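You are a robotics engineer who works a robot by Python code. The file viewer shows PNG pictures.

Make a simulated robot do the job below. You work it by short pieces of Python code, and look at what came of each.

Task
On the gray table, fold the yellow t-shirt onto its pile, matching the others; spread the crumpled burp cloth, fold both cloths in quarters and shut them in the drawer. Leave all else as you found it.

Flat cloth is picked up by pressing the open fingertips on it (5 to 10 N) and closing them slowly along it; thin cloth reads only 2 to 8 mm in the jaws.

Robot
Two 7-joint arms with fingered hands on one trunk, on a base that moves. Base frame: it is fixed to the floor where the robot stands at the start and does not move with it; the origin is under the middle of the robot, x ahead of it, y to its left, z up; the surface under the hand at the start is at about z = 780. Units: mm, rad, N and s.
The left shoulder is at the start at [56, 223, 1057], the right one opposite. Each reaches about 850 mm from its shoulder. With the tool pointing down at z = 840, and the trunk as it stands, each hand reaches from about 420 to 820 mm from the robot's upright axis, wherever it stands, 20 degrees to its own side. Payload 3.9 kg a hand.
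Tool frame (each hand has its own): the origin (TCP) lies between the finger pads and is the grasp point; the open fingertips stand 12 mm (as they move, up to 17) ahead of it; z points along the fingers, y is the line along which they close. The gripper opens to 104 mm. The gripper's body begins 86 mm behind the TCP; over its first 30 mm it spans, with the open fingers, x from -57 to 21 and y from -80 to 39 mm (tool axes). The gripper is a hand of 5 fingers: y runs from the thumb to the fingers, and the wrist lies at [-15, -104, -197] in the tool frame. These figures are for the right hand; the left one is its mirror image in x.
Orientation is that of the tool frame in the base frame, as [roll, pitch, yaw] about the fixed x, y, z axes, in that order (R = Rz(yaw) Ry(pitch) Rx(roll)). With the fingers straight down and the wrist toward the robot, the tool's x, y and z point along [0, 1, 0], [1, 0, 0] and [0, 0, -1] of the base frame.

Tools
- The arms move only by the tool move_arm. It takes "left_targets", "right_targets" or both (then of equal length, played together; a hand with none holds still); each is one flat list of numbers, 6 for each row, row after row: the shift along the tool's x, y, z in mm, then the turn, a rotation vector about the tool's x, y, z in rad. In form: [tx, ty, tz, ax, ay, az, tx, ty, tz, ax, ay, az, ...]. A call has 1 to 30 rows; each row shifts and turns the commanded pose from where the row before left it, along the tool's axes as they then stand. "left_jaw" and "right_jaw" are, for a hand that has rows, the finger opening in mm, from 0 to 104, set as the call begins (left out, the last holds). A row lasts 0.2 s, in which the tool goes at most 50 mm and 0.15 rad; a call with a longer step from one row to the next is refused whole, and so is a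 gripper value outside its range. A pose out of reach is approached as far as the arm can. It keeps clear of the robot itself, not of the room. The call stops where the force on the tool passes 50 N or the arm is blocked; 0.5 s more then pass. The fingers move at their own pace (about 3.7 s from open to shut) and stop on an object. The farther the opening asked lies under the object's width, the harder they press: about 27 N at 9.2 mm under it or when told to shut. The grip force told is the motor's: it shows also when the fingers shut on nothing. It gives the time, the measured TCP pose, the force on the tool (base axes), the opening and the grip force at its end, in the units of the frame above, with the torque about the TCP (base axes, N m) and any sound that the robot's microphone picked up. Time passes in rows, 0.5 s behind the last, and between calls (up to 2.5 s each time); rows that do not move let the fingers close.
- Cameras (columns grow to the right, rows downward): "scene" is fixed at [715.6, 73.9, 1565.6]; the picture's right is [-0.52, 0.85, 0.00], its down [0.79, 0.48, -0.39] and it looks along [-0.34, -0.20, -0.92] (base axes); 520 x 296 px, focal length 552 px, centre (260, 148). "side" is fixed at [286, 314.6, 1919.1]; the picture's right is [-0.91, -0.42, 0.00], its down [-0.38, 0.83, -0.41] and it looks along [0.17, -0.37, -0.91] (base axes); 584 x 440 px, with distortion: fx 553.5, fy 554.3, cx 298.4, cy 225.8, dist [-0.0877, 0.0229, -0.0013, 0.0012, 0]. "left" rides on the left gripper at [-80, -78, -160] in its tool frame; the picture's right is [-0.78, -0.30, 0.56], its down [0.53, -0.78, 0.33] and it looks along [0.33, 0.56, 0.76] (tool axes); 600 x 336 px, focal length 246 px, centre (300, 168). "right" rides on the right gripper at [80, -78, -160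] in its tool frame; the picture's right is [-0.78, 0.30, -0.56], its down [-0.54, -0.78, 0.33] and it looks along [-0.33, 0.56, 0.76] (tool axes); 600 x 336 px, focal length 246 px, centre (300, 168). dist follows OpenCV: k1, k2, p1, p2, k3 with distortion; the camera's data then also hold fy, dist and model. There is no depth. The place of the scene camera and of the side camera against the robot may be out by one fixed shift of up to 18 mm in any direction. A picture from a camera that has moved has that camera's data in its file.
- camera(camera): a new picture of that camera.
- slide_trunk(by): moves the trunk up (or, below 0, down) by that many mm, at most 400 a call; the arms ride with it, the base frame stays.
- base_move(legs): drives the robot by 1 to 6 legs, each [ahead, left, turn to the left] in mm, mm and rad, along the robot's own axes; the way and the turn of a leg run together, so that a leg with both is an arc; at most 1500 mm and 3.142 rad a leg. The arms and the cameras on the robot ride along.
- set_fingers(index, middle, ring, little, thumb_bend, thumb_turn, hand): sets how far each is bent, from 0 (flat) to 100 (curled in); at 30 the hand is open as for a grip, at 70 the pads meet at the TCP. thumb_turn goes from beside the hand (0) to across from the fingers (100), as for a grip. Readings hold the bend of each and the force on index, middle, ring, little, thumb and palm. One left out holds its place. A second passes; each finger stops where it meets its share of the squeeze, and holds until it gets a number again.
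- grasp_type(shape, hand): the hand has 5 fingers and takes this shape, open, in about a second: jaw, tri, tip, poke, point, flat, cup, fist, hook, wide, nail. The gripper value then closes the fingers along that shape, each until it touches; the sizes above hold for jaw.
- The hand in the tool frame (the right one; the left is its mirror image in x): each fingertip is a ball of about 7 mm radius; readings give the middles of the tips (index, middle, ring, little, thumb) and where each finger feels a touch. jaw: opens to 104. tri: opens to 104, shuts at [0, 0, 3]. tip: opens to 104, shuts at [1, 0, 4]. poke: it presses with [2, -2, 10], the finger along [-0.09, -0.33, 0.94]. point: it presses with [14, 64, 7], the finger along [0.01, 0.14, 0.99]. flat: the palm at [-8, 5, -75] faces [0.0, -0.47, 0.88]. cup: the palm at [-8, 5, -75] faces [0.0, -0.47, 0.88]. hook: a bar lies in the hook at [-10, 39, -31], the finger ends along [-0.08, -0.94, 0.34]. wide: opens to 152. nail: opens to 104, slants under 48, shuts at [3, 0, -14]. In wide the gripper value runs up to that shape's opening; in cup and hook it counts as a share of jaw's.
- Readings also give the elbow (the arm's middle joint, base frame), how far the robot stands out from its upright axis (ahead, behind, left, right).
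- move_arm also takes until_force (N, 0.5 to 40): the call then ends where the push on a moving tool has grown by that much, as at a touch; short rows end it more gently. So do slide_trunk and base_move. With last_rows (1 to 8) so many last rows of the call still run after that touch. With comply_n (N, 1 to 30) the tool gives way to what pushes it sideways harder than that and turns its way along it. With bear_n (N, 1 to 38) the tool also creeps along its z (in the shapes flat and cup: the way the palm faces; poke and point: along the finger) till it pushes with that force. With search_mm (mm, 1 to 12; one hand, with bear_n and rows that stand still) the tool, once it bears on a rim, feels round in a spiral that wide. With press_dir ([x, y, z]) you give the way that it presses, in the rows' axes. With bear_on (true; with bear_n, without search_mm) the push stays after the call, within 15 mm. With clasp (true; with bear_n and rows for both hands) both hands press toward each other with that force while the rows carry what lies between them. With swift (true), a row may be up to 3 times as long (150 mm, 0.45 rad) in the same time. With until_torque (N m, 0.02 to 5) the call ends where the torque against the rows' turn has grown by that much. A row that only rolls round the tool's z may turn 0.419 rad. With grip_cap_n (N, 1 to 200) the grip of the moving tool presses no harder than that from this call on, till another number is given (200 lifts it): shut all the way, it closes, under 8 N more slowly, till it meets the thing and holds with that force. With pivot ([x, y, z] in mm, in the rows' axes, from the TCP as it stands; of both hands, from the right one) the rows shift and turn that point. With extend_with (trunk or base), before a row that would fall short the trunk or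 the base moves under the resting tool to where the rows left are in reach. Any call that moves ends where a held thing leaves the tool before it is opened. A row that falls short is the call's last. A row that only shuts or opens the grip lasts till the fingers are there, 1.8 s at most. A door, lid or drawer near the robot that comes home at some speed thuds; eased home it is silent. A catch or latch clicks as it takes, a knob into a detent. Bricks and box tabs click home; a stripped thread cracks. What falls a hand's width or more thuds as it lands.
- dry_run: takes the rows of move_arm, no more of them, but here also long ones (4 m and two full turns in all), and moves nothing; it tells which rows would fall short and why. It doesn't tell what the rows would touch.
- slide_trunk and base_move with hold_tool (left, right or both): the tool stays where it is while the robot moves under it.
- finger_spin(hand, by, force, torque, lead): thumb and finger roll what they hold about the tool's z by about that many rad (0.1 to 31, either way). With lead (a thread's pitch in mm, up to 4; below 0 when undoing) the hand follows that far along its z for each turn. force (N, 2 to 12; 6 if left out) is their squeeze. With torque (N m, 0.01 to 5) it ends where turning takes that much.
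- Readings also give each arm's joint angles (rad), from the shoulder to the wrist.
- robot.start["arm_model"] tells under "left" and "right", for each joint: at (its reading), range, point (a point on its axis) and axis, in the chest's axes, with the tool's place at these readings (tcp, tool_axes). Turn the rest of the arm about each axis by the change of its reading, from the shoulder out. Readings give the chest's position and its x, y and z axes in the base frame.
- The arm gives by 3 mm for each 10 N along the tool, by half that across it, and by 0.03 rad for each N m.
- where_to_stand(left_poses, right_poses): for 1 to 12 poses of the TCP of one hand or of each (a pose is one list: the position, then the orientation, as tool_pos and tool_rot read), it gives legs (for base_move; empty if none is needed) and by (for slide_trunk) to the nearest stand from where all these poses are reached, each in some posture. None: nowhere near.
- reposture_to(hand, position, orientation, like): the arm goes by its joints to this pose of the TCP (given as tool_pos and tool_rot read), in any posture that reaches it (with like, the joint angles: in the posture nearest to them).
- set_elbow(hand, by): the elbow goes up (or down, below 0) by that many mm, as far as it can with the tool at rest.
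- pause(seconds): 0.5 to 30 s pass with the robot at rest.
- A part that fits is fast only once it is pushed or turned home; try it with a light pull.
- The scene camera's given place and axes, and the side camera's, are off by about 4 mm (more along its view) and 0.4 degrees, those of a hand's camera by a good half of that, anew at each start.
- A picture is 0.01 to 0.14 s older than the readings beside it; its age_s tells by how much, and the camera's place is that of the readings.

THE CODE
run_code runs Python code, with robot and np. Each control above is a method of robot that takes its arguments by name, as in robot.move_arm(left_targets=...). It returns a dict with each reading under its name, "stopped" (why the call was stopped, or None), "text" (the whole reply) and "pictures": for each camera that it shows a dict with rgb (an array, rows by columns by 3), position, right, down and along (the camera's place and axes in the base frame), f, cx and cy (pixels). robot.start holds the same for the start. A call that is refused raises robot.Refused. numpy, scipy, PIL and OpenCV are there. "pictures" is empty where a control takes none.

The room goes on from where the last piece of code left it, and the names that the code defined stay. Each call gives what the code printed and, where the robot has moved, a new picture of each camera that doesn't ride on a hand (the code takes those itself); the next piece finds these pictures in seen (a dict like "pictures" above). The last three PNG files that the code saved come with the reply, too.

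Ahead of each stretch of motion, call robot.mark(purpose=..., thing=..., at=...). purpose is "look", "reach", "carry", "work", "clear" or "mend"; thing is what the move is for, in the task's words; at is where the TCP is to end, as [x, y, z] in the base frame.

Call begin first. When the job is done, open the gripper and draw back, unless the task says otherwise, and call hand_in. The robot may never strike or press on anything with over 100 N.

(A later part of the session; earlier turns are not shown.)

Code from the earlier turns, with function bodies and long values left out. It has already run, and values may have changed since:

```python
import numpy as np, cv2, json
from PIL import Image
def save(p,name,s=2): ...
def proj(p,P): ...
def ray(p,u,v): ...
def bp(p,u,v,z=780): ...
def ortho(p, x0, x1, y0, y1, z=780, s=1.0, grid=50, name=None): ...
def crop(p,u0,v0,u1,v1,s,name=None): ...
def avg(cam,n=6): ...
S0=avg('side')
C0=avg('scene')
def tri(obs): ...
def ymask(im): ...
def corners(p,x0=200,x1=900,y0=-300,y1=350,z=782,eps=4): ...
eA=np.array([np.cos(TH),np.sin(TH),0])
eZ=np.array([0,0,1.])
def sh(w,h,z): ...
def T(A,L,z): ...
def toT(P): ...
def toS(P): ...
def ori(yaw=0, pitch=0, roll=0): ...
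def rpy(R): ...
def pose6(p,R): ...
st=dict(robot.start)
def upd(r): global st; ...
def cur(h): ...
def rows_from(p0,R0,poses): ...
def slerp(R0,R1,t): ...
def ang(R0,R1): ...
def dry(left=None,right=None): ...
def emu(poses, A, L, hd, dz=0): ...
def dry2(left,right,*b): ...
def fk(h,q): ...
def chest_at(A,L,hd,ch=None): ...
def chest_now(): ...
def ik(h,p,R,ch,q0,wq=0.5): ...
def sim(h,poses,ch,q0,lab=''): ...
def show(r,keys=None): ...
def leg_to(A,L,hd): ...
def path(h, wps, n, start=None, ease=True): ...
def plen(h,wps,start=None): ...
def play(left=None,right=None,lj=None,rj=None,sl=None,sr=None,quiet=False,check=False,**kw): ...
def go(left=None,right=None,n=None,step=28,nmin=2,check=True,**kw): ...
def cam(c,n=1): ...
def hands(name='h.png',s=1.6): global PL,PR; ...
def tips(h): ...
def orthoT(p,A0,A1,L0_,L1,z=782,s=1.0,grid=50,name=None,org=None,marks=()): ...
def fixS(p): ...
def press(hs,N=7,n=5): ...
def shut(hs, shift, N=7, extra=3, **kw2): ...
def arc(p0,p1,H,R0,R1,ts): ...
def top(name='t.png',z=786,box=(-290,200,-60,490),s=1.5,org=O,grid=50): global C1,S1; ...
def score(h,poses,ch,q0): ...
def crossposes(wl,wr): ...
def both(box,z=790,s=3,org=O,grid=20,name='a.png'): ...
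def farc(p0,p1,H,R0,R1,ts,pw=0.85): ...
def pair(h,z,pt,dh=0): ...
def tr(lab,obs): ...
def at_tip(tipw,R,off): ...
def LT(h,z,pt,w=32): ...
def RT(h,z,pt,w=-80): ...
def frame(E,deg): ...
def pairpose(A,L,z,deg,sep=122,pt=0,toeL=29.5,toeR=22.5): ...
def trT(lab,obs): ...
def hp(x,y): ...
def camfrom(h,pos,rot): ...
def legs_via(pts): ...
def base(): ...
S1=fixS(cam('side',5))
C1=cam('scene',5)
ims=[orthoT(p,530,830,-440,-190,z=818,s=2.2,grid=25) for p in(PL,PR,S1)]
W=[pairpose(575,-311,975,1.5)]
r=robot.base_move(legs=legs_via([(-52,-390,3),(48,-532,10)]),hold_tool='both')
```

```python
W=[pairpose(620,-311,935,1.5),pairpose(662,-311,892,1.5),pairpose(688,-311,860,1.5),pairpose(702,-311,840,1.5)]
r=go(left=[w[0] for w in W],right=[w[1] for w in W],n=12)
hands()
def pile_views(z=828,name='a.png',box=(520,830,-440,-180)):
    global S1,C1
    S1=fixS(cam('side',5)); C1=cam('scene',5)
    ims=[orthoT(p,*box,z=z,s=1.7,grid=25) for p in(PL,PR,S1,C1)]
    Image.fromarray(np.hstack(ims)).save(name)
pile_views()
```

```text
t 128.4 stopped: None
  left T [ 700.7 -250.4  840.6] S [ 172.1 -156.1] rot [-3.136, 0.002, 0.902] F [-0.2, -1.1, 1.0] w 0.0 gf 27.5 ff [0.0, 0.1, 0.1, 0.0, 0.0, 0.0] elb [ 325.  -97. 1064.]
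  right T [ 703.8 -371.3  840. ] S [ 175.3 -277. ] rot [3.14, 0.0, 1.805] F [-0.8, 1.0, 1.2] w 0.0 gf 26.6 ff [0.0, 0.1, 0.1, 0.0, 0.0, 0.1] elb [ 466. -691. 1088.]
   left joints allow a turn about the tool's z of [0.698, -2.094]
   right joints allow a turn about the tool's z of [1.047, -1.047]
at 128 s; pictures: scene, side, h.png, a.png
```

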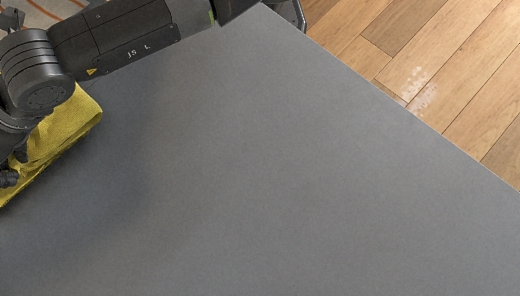

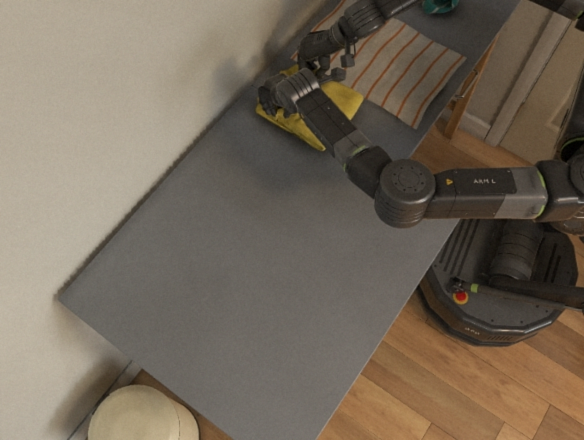

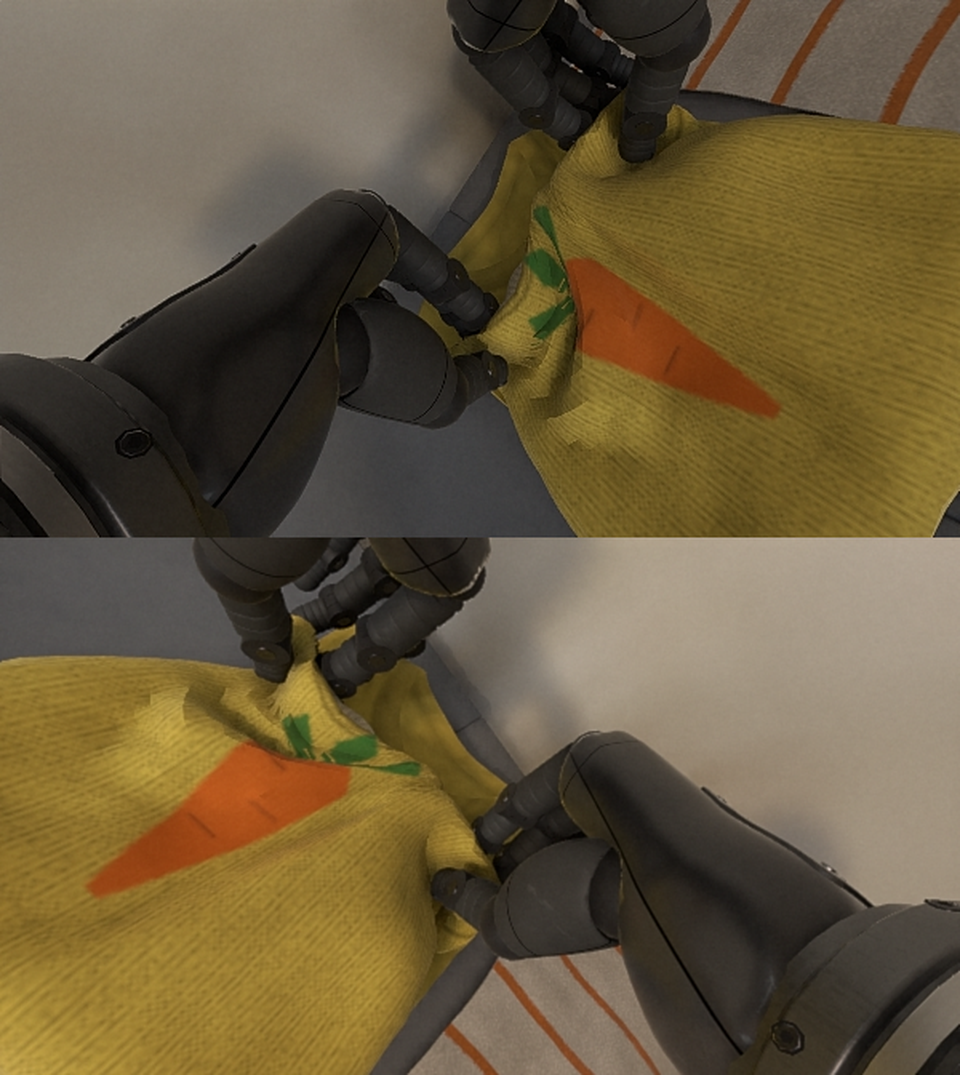

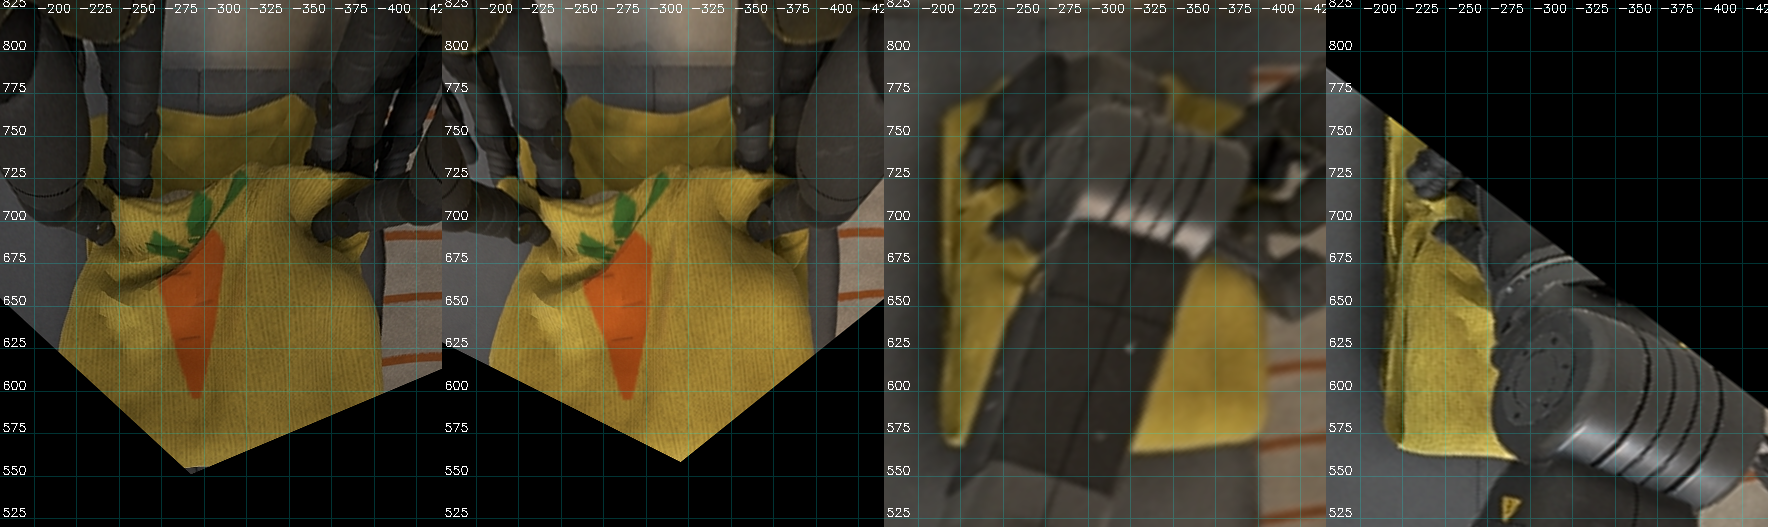

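```python
W=[pairpose(706,-313,836,1.5,sep=124)]
r=go(left=[w[0] for w in W],right=[w[1] for w in W],n=2,quiet=True)
r=press(['left','right'],N=4,n=3)
robot.mark(purpose='clear',thing='yellow t-shirt',at=T(735,-365,890).tolist())
rows=[0,22/11,0,0,0,0]*11
d=robot.dry_run(left_targets=rows,right_targets=rows); print(d['text'])
```

```text
t 130.2 stopped: None
  left T [ 704.4 -250.5  834.5] S [ 175.9 -156.3] rot [3.136, -0.002, 0.895] F [-0.2, -2.0, 1.5] w 0.0 gf 27.9 ff [0.1, 0.0, 0.1, 0.0, 0.0, 0.0] elb [ 328.  -99. 1059.]
  right T [ 707.2 -375.4  834.8] S [ 178.6 -281.2] rot [3.14, -0.002, 1.805] F [-0.8, 2.5, 1.4] w 0.0 gf 27.0 ff [0.0, 0.0, 0.0, 0.0, 0.0, 0.0] elb [ 466. -694. 1084.]
   left_mean force [-0.2, -1.93, 1.48]
   right_mean force [-1.1, 2.35, 1.1]
   left joints allow a turn about the tool's z of [0.698, -2.094]
   right joints allow a turn about the tool's z of [1.047, -1.047]
every row is in reach
left fingertips at the last pose, as now bent (base frame): [[664.0, -399.0, 828.0], [674.0, -389.0, 827.0], [683.0, -369.0, 833.0], [692.0, -358.0, 846.0], [657.0, -379.0, 830.0]]
right fingertips at the last pose, as now bent (base frame): [[660.0, -487.0, 828.0], [654.0, -507.0, 831.0], [655.0, -522.0, 834.0], [660.0, -536.0, 846.0], [639.0, -486.0, 832.0]]
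at 130 s; pictures: scene, side
```

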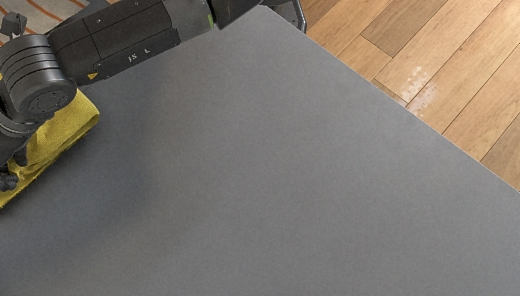

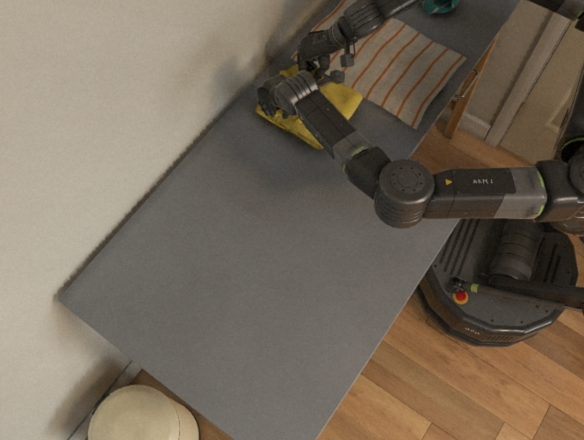

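```python
pL,RL=cur('left');pR,RR=cur('right')
n=11
r=play([(pL+eA*20*(k+1)/n,RL) for k in range(n)],[(pR+eA*20*(k+1)/n,RR) for k in range(n)],lj=56,rj=56,bear_n=3)
hands(); pile_views()
```

```text
t 132.9 stopped: None
  left T [ 724.7 -249.9  826.9] S [ 196.2 -155.7] rot [3.136, -0.002, 0.894] F [-0.3, 0.1, 0.5] w 55.9 gf 0.1 ff [0.1, 0.0, 0.1, 0.1, 0.1, 0.0] elb [ 342. -120. 1049.]
  right T [ 727.1 -374.1  826.2] S [ 198.6 -279.8] rot [3.14, 0.0, 1.805] F [-0.8, 0.1, 0.5] w 55.9 gf 0.1 ff [0.0, 0.1, 0.1, 0.0, 0.1, 0.1] elb [ 465. -679. 1071.]
   left joints allow a turn about the tool's z of [0.524, -1.92]
   right joints allow a turn about the tool's z of [0.873, -0.873]
at 133 s; pictures: scene, side, h.png, a.png
```

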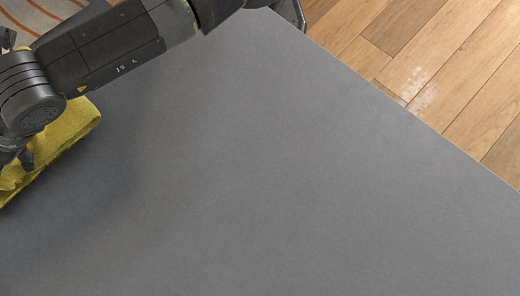

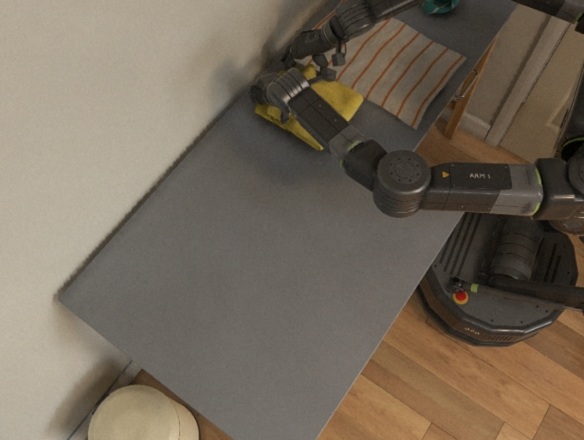

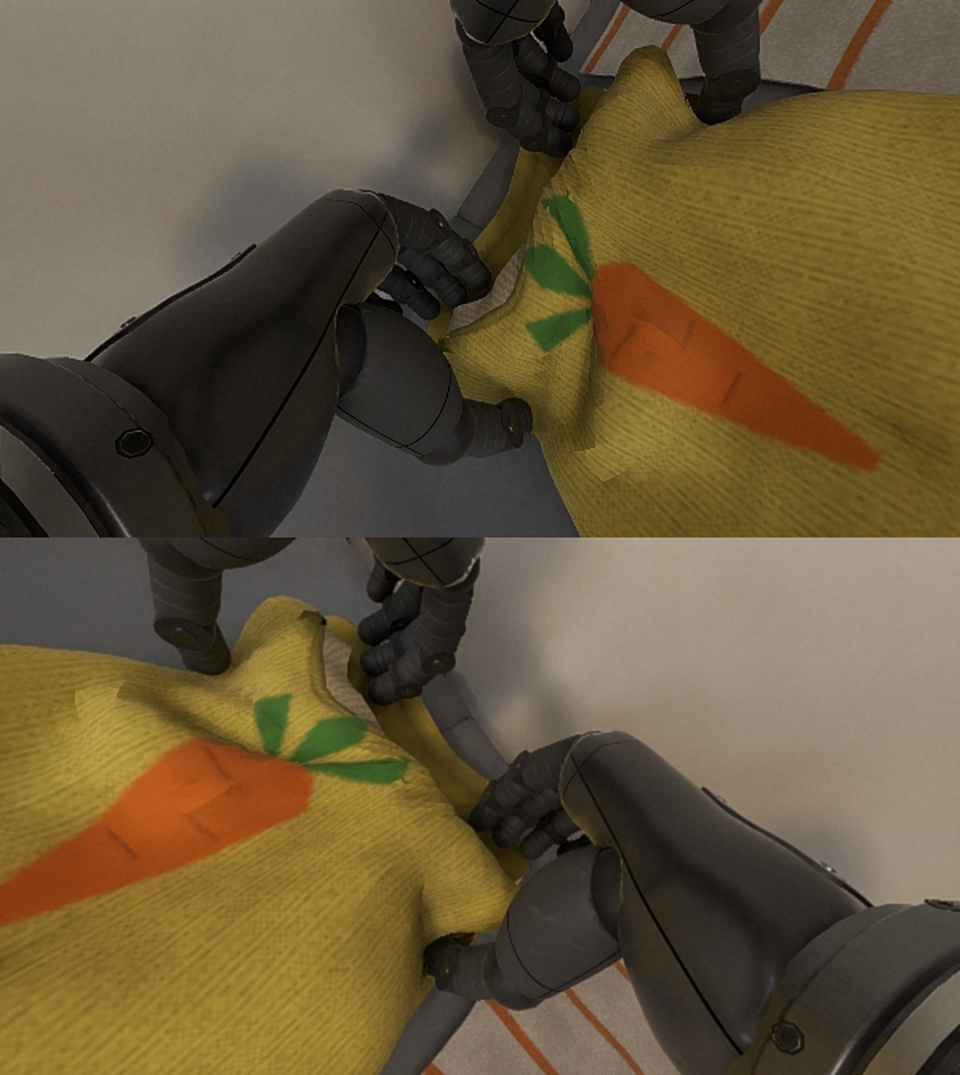

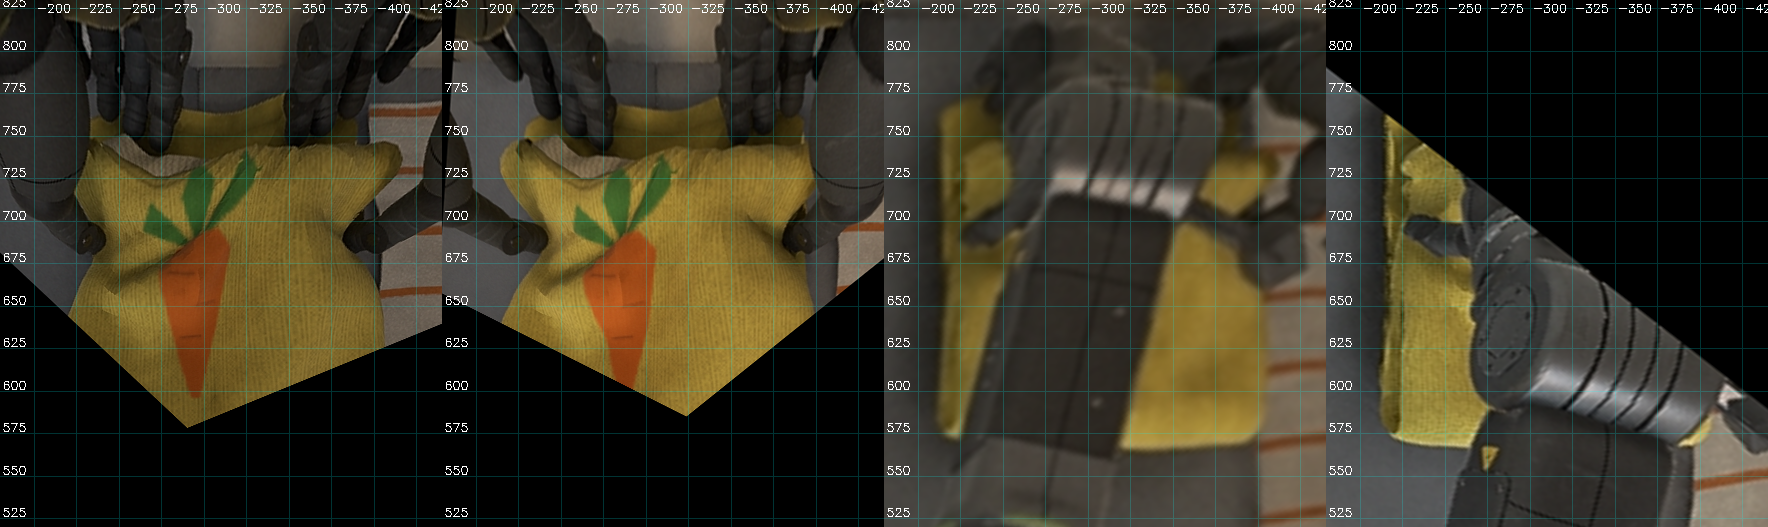

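```python
pL,RL=cur('left');pR,RR=cur('right')
r=go(left=[(pL+eZ*70,RL)],right=[(pR+eZ*70,RR)],n=5)
hands(); pile_views(z=832); crop(C1,0,40,130,230,5,'b.png')
```

```text
t 135.2 stopped: None
  left T [ 724.8 -251.6  896.8] S [ 196.3 -157.4] rot [3.135, -0.002, 0.894] F [0.2, -0.2, 0.1] w 55.9 gf 0.0 ff [0.0, 0.0, 0.0, 0.1, 0.0, 0.0] elb [ 341. -120. 1080.]
  right T [ 728.  -377.2  896.1] S [ 199.5 -283. ] rot [3.14, 0.0, 1.803] F [-0.6, 0.0, -0.4] w 55.9 gf 0.1 ff [0.0, 0.0, 0.0, 0.0, 0.0, 0.1] elb [ 464. -685. 1103.]
   left joints allow a turn about the tool's z of [0.524, -1.92]
   right joints allow a turn about the tool's z of [0.873, -0.873]
at 135 s; pictures: scene, side, h.png, a.png, b.png
```

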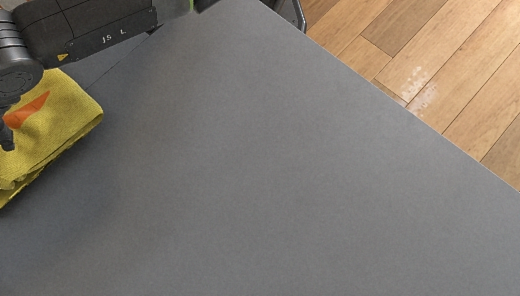

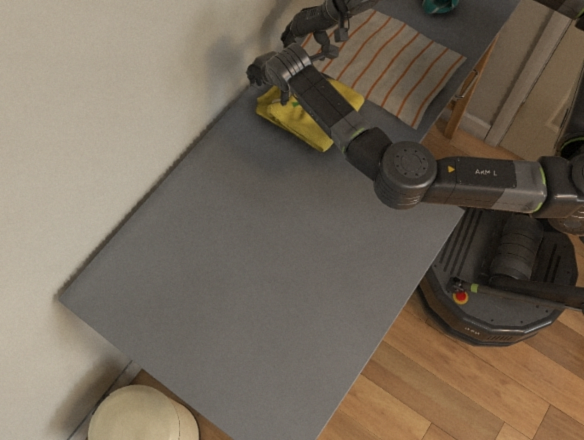

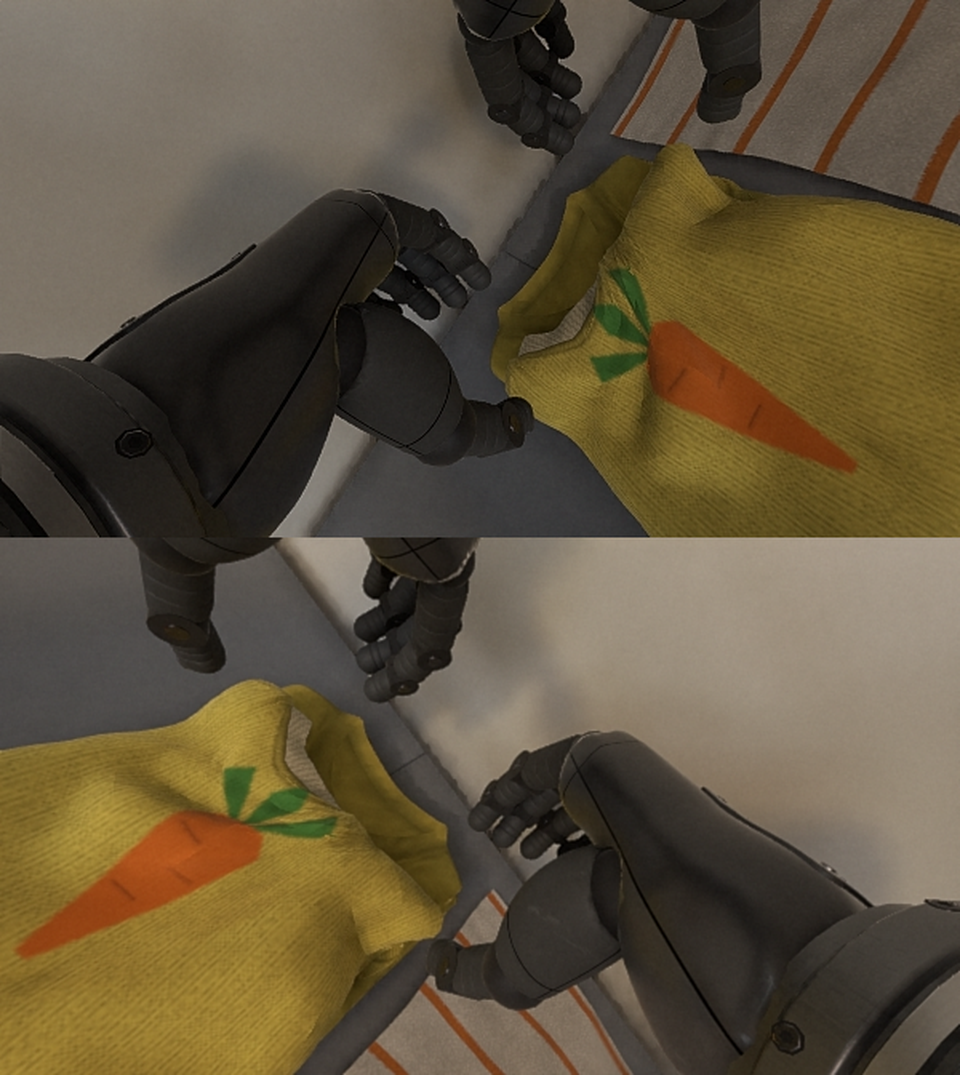

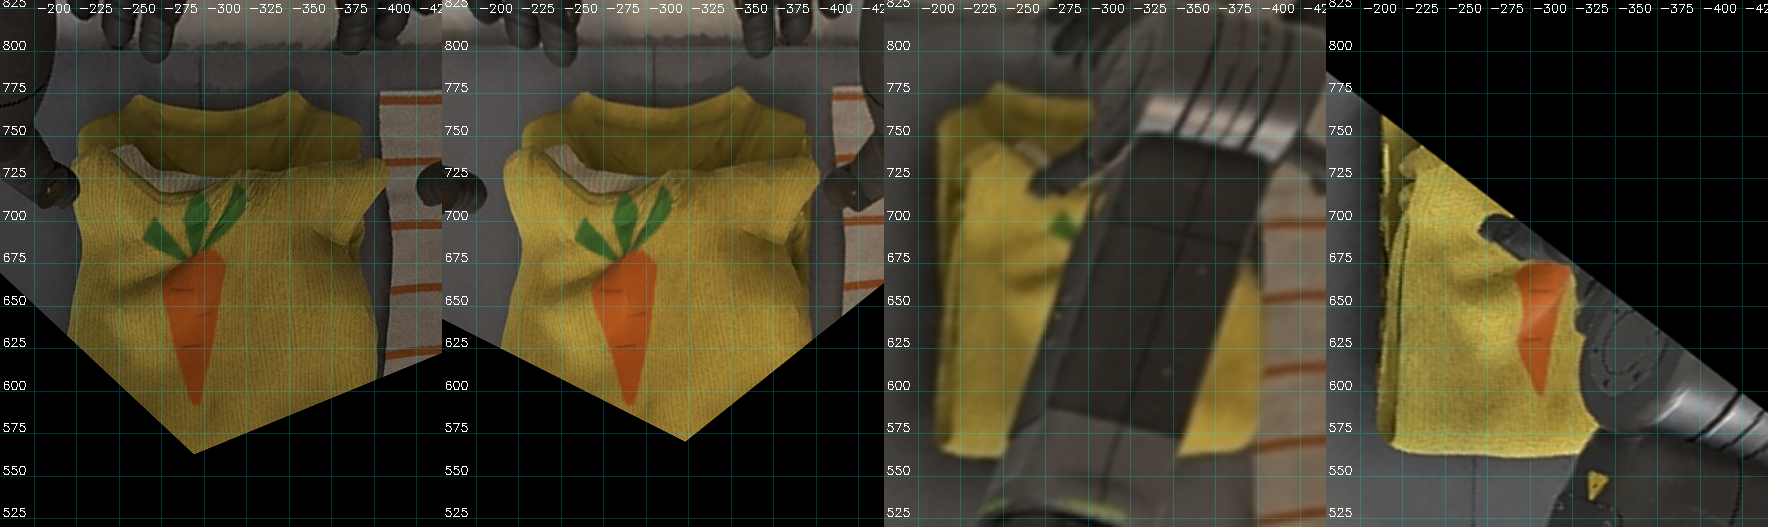

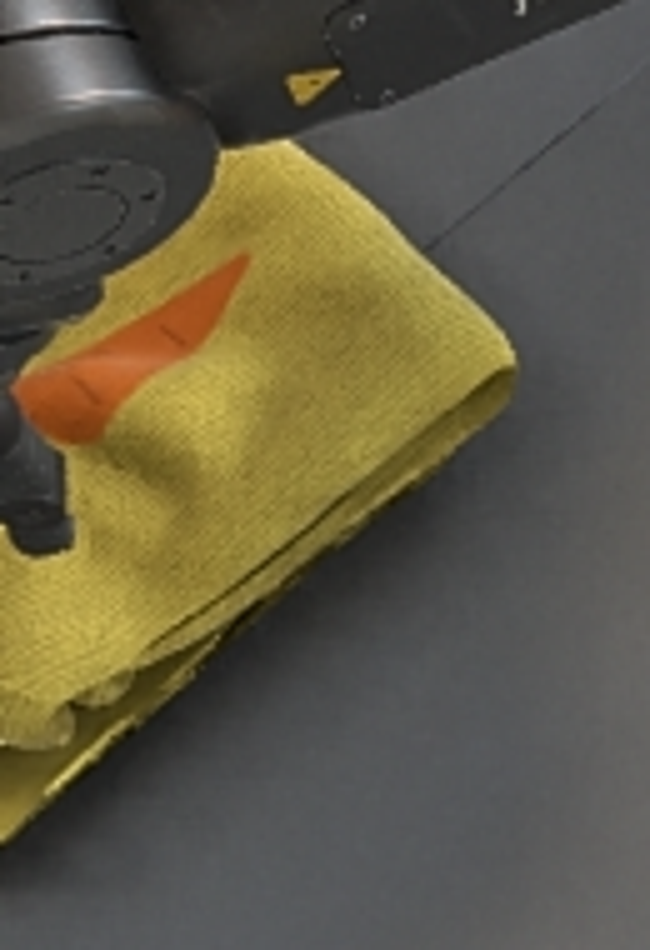

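```python
C1=cam('scene',12); S1=fixS(cam('side',12)); PL=cam('left',8); PR=cam('right',8)
crop(C1,0,140,70,215,14,'a.png'); crop(S1,245,70,335,160,11,'b.png')
a=crop(PL,290,70,480,280,4); b=crop(PR,100,70,310,320,4)
im=np.zeros((1000,a.shape[1]+b.shape[1],3),np.uint8); im[:a.shape[0],:a.shape[1]]=a; im[:,a.shape[1]:]=b; Image.fromarray(im).save('c.png')
```

```text
at 135 s; pictures: a.png, b.png, c.png
```

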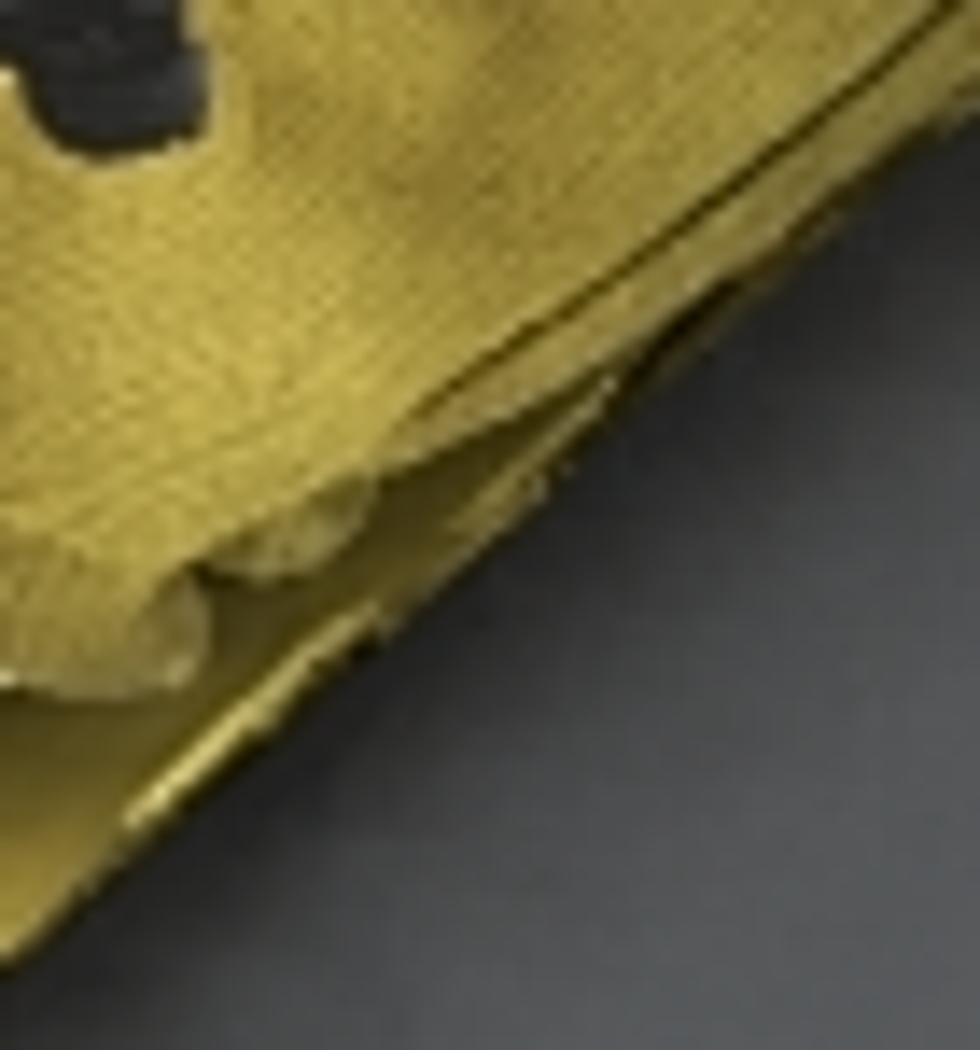

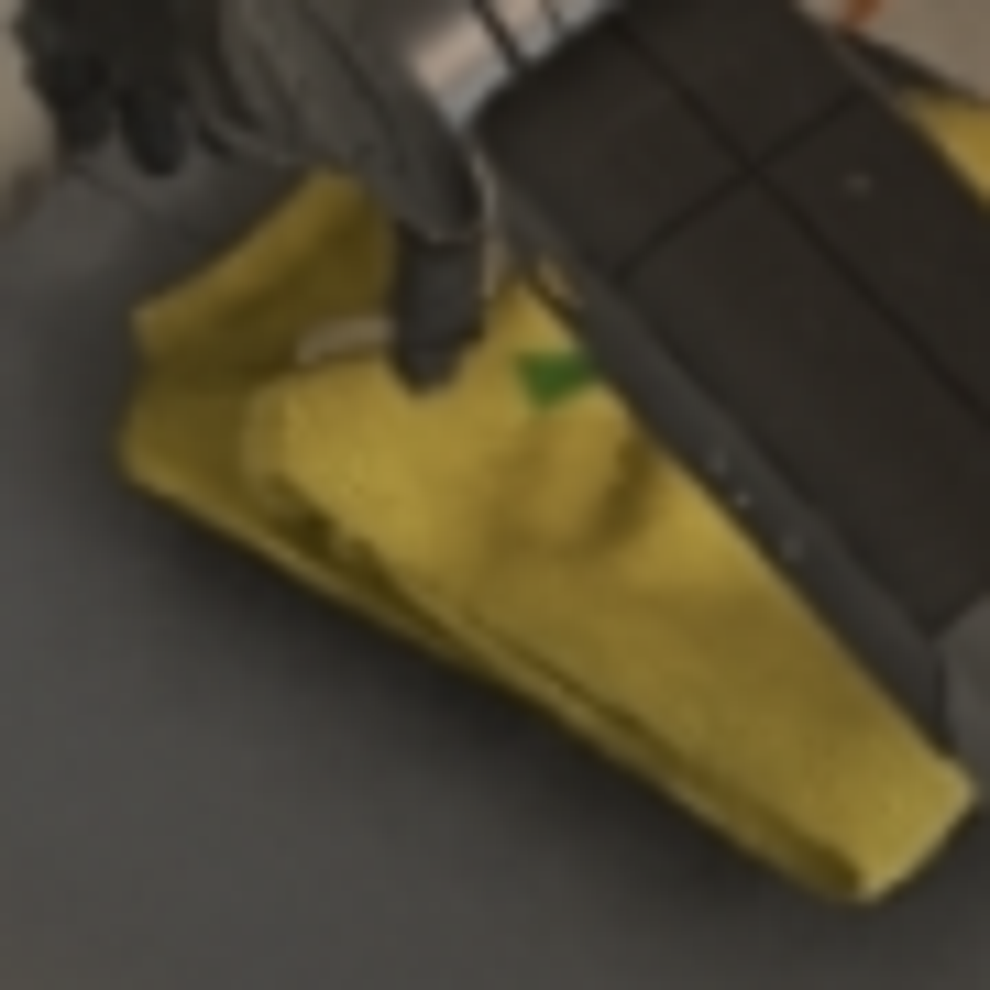

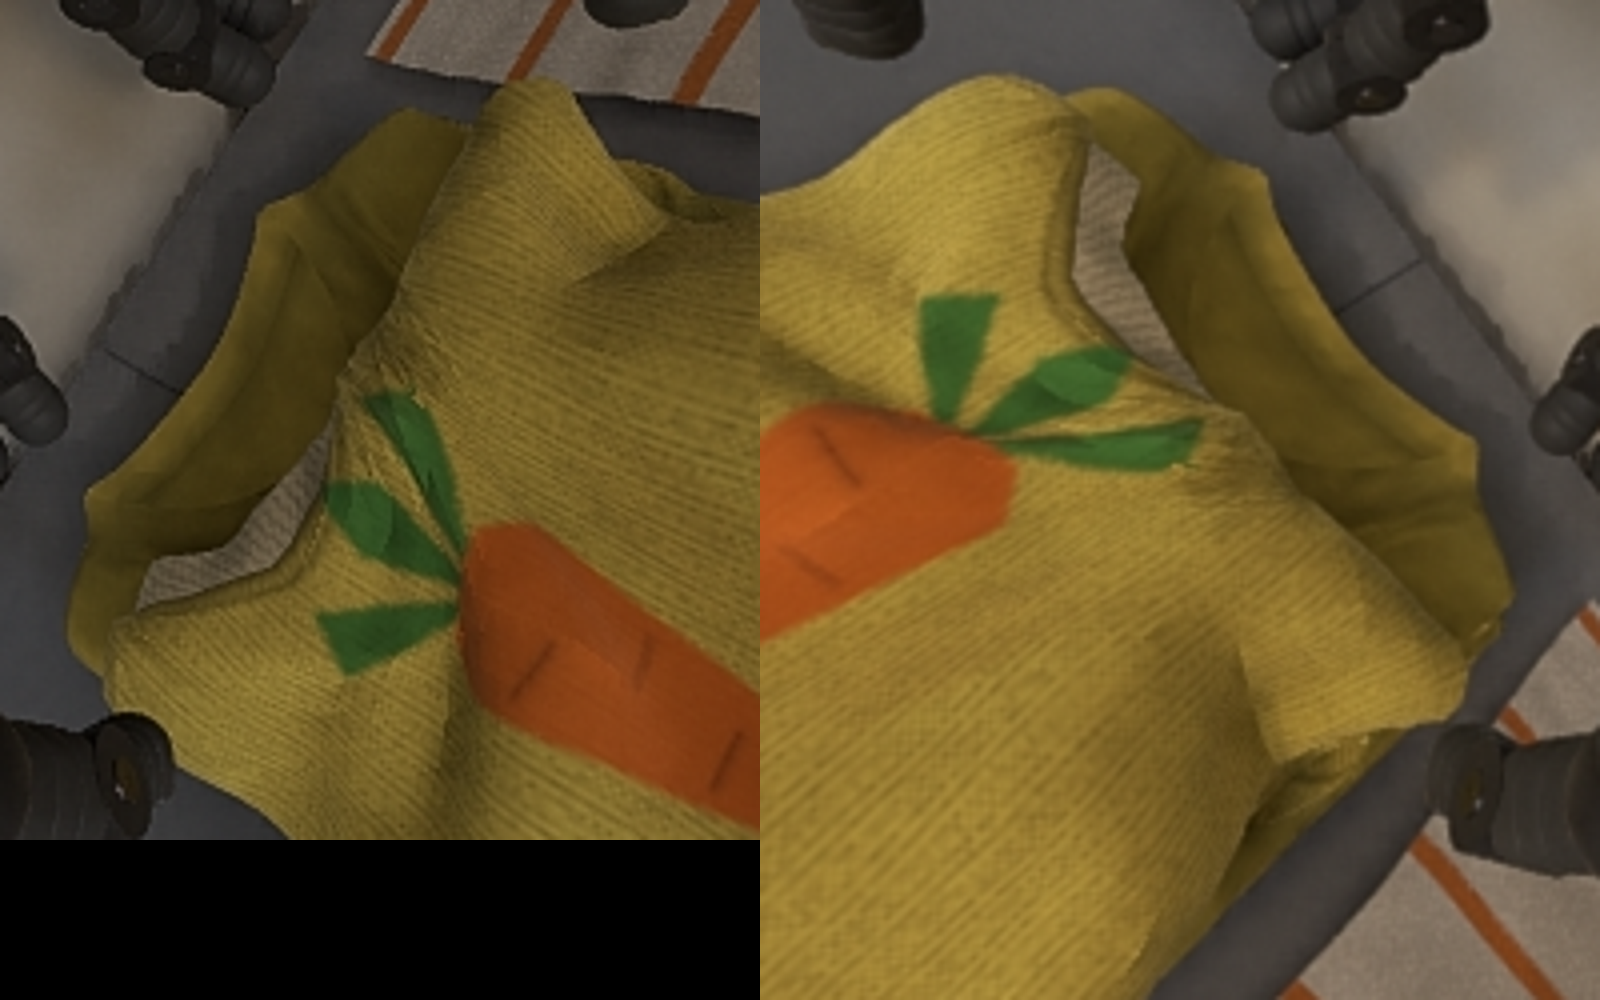

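```python
robot.mark(purpose='mend',thing='yellow t-shirt',at=T(595,-370,830).tolist())
W=[pairpose(650,-311,872,1.5,sep=118),pairpose(635,-311,836,1.5,sep=118)]
r=go(left=[w[0] for w in W],right=[w[1] for w in W],n=7,lj=30,rj=30,quiet=True)
r=press(['left','right'],N=3,n=4)
pL,RL=cur('left');pR,RR=cur('right'); n=7
r=play([(pL-eA*35*(k+1)/n,RL) for k in range(n)],[(pR-eA*35*(k+1)/n,RR) for k in range(n)],bear_n=3)
hands(); pile_views(z=828,box=(490,820,-440,-180))
```

```text
t 138.4 stopped: None
  left T [ 633.4 -252.8  831.6] S [ 104.8 -158.5] rot [-3.138, 0.002, 0.904] F [0.0, -0.1, 0.7] w 29.4 gf 0.0 ff [0.0, 0.0, 0.0, 0.0, 0.0, 0.0] elb [ 281.  -51. 1070.]
  right T [ 635.8 -370.2  832.3] S [ 107.3 -276. ] rot [-3.141, 0.0, 1.812] F [0.0, -0.3, 0.6] w 30.7 gf 0.1 ff [0.0, 0.0, 0.1, 0.0, 0.0, 0.1] elb [ 467. -714. 1099.]
   left_mean force [0.17, -0.16, 0.56]
   right_mean force [0.01, -0.05, 0.62]
   left joints allow a turn about the tool's z of [1.396, -2.793]
   right joints allow a turn about the tool's z of [1.396, -1.571]
t 140.3 stopped: None
  left T [ 598.3 -252.4  826.6] S [  69.8 -158.1] rot [-3.14, 0.002, 0.904] F [1.0, -0.1, 1.1] w 30.4 gf 0.1 ff [0.1, 0.0, 0.0, 0.1, 0.0, 0.1] elb [ 257.  -32. 1069.]
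  right T [ 600.9 -369.9  827.8] S [  72.3 -275.6] rot [3.14, 0.0, 1.812] F [0.5, -0.4, 1.1] w 30.4 gf 0.0 ff [0.0, 0.0, 0.0, 0.0, 0.1, 0.0] elb [ 468. -719. 1100.]
   left joints allow a turn about the tool's z of [1.92, -3.316]
   right joints allow a turn about the tool's z of [1.571, -1.92]
at 141 s; pictures: scene, side, h.png, a.png
```

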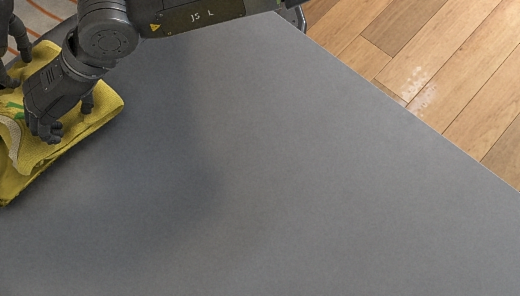

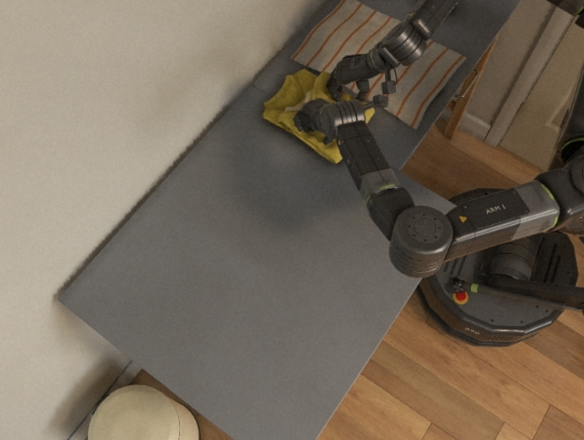

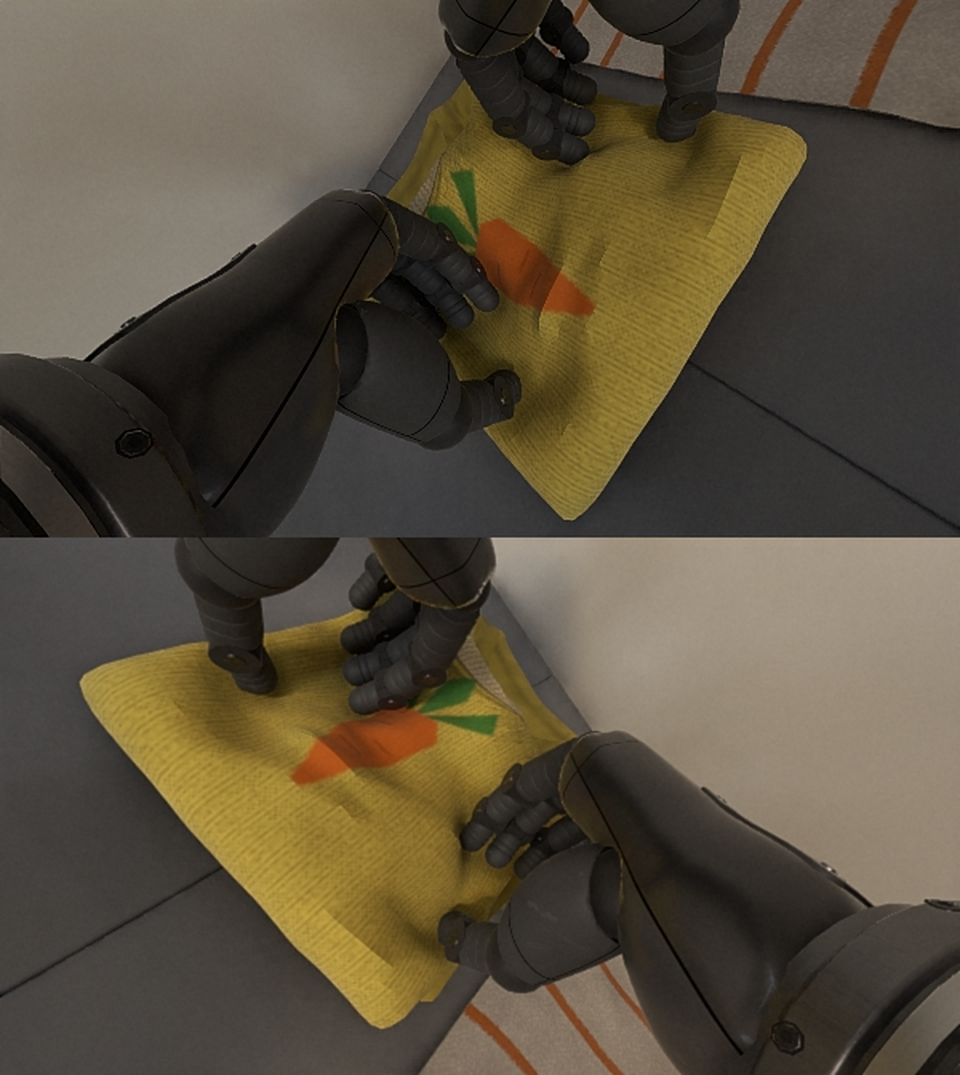

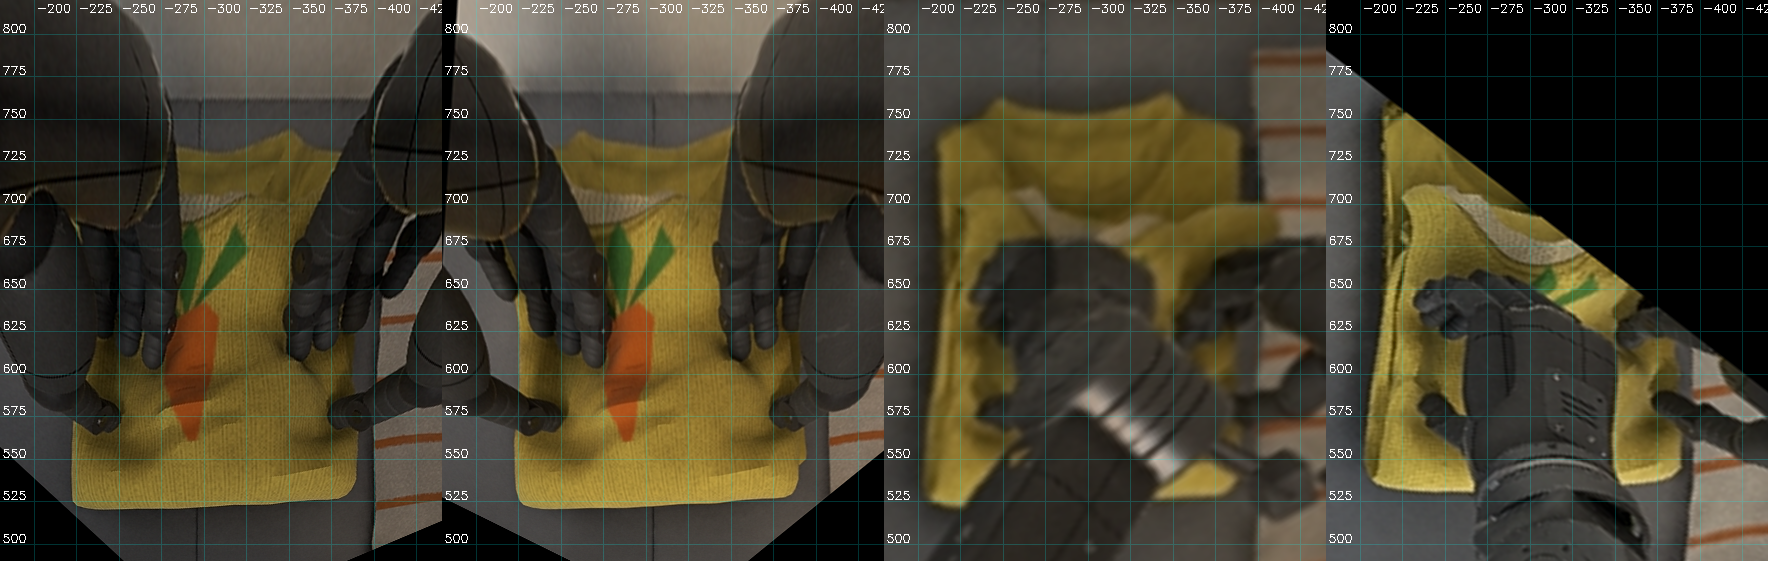

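```python
C1=cam('scene',10); S1=fixS(cam('side',10))
a=np.hstack([crop(C0,0,40,140,230,5),crop(C1,0,40,140,230,5)]); Image.fromarray(a).save('a.png')
a=np.hstack([crop(S0,240,50,385,175,5),crop(S1,240,50,385,175,5)]); Image.fromarray(a).save('b.png')
```

```text
at 144 s; pictures: a.png, b.png
```

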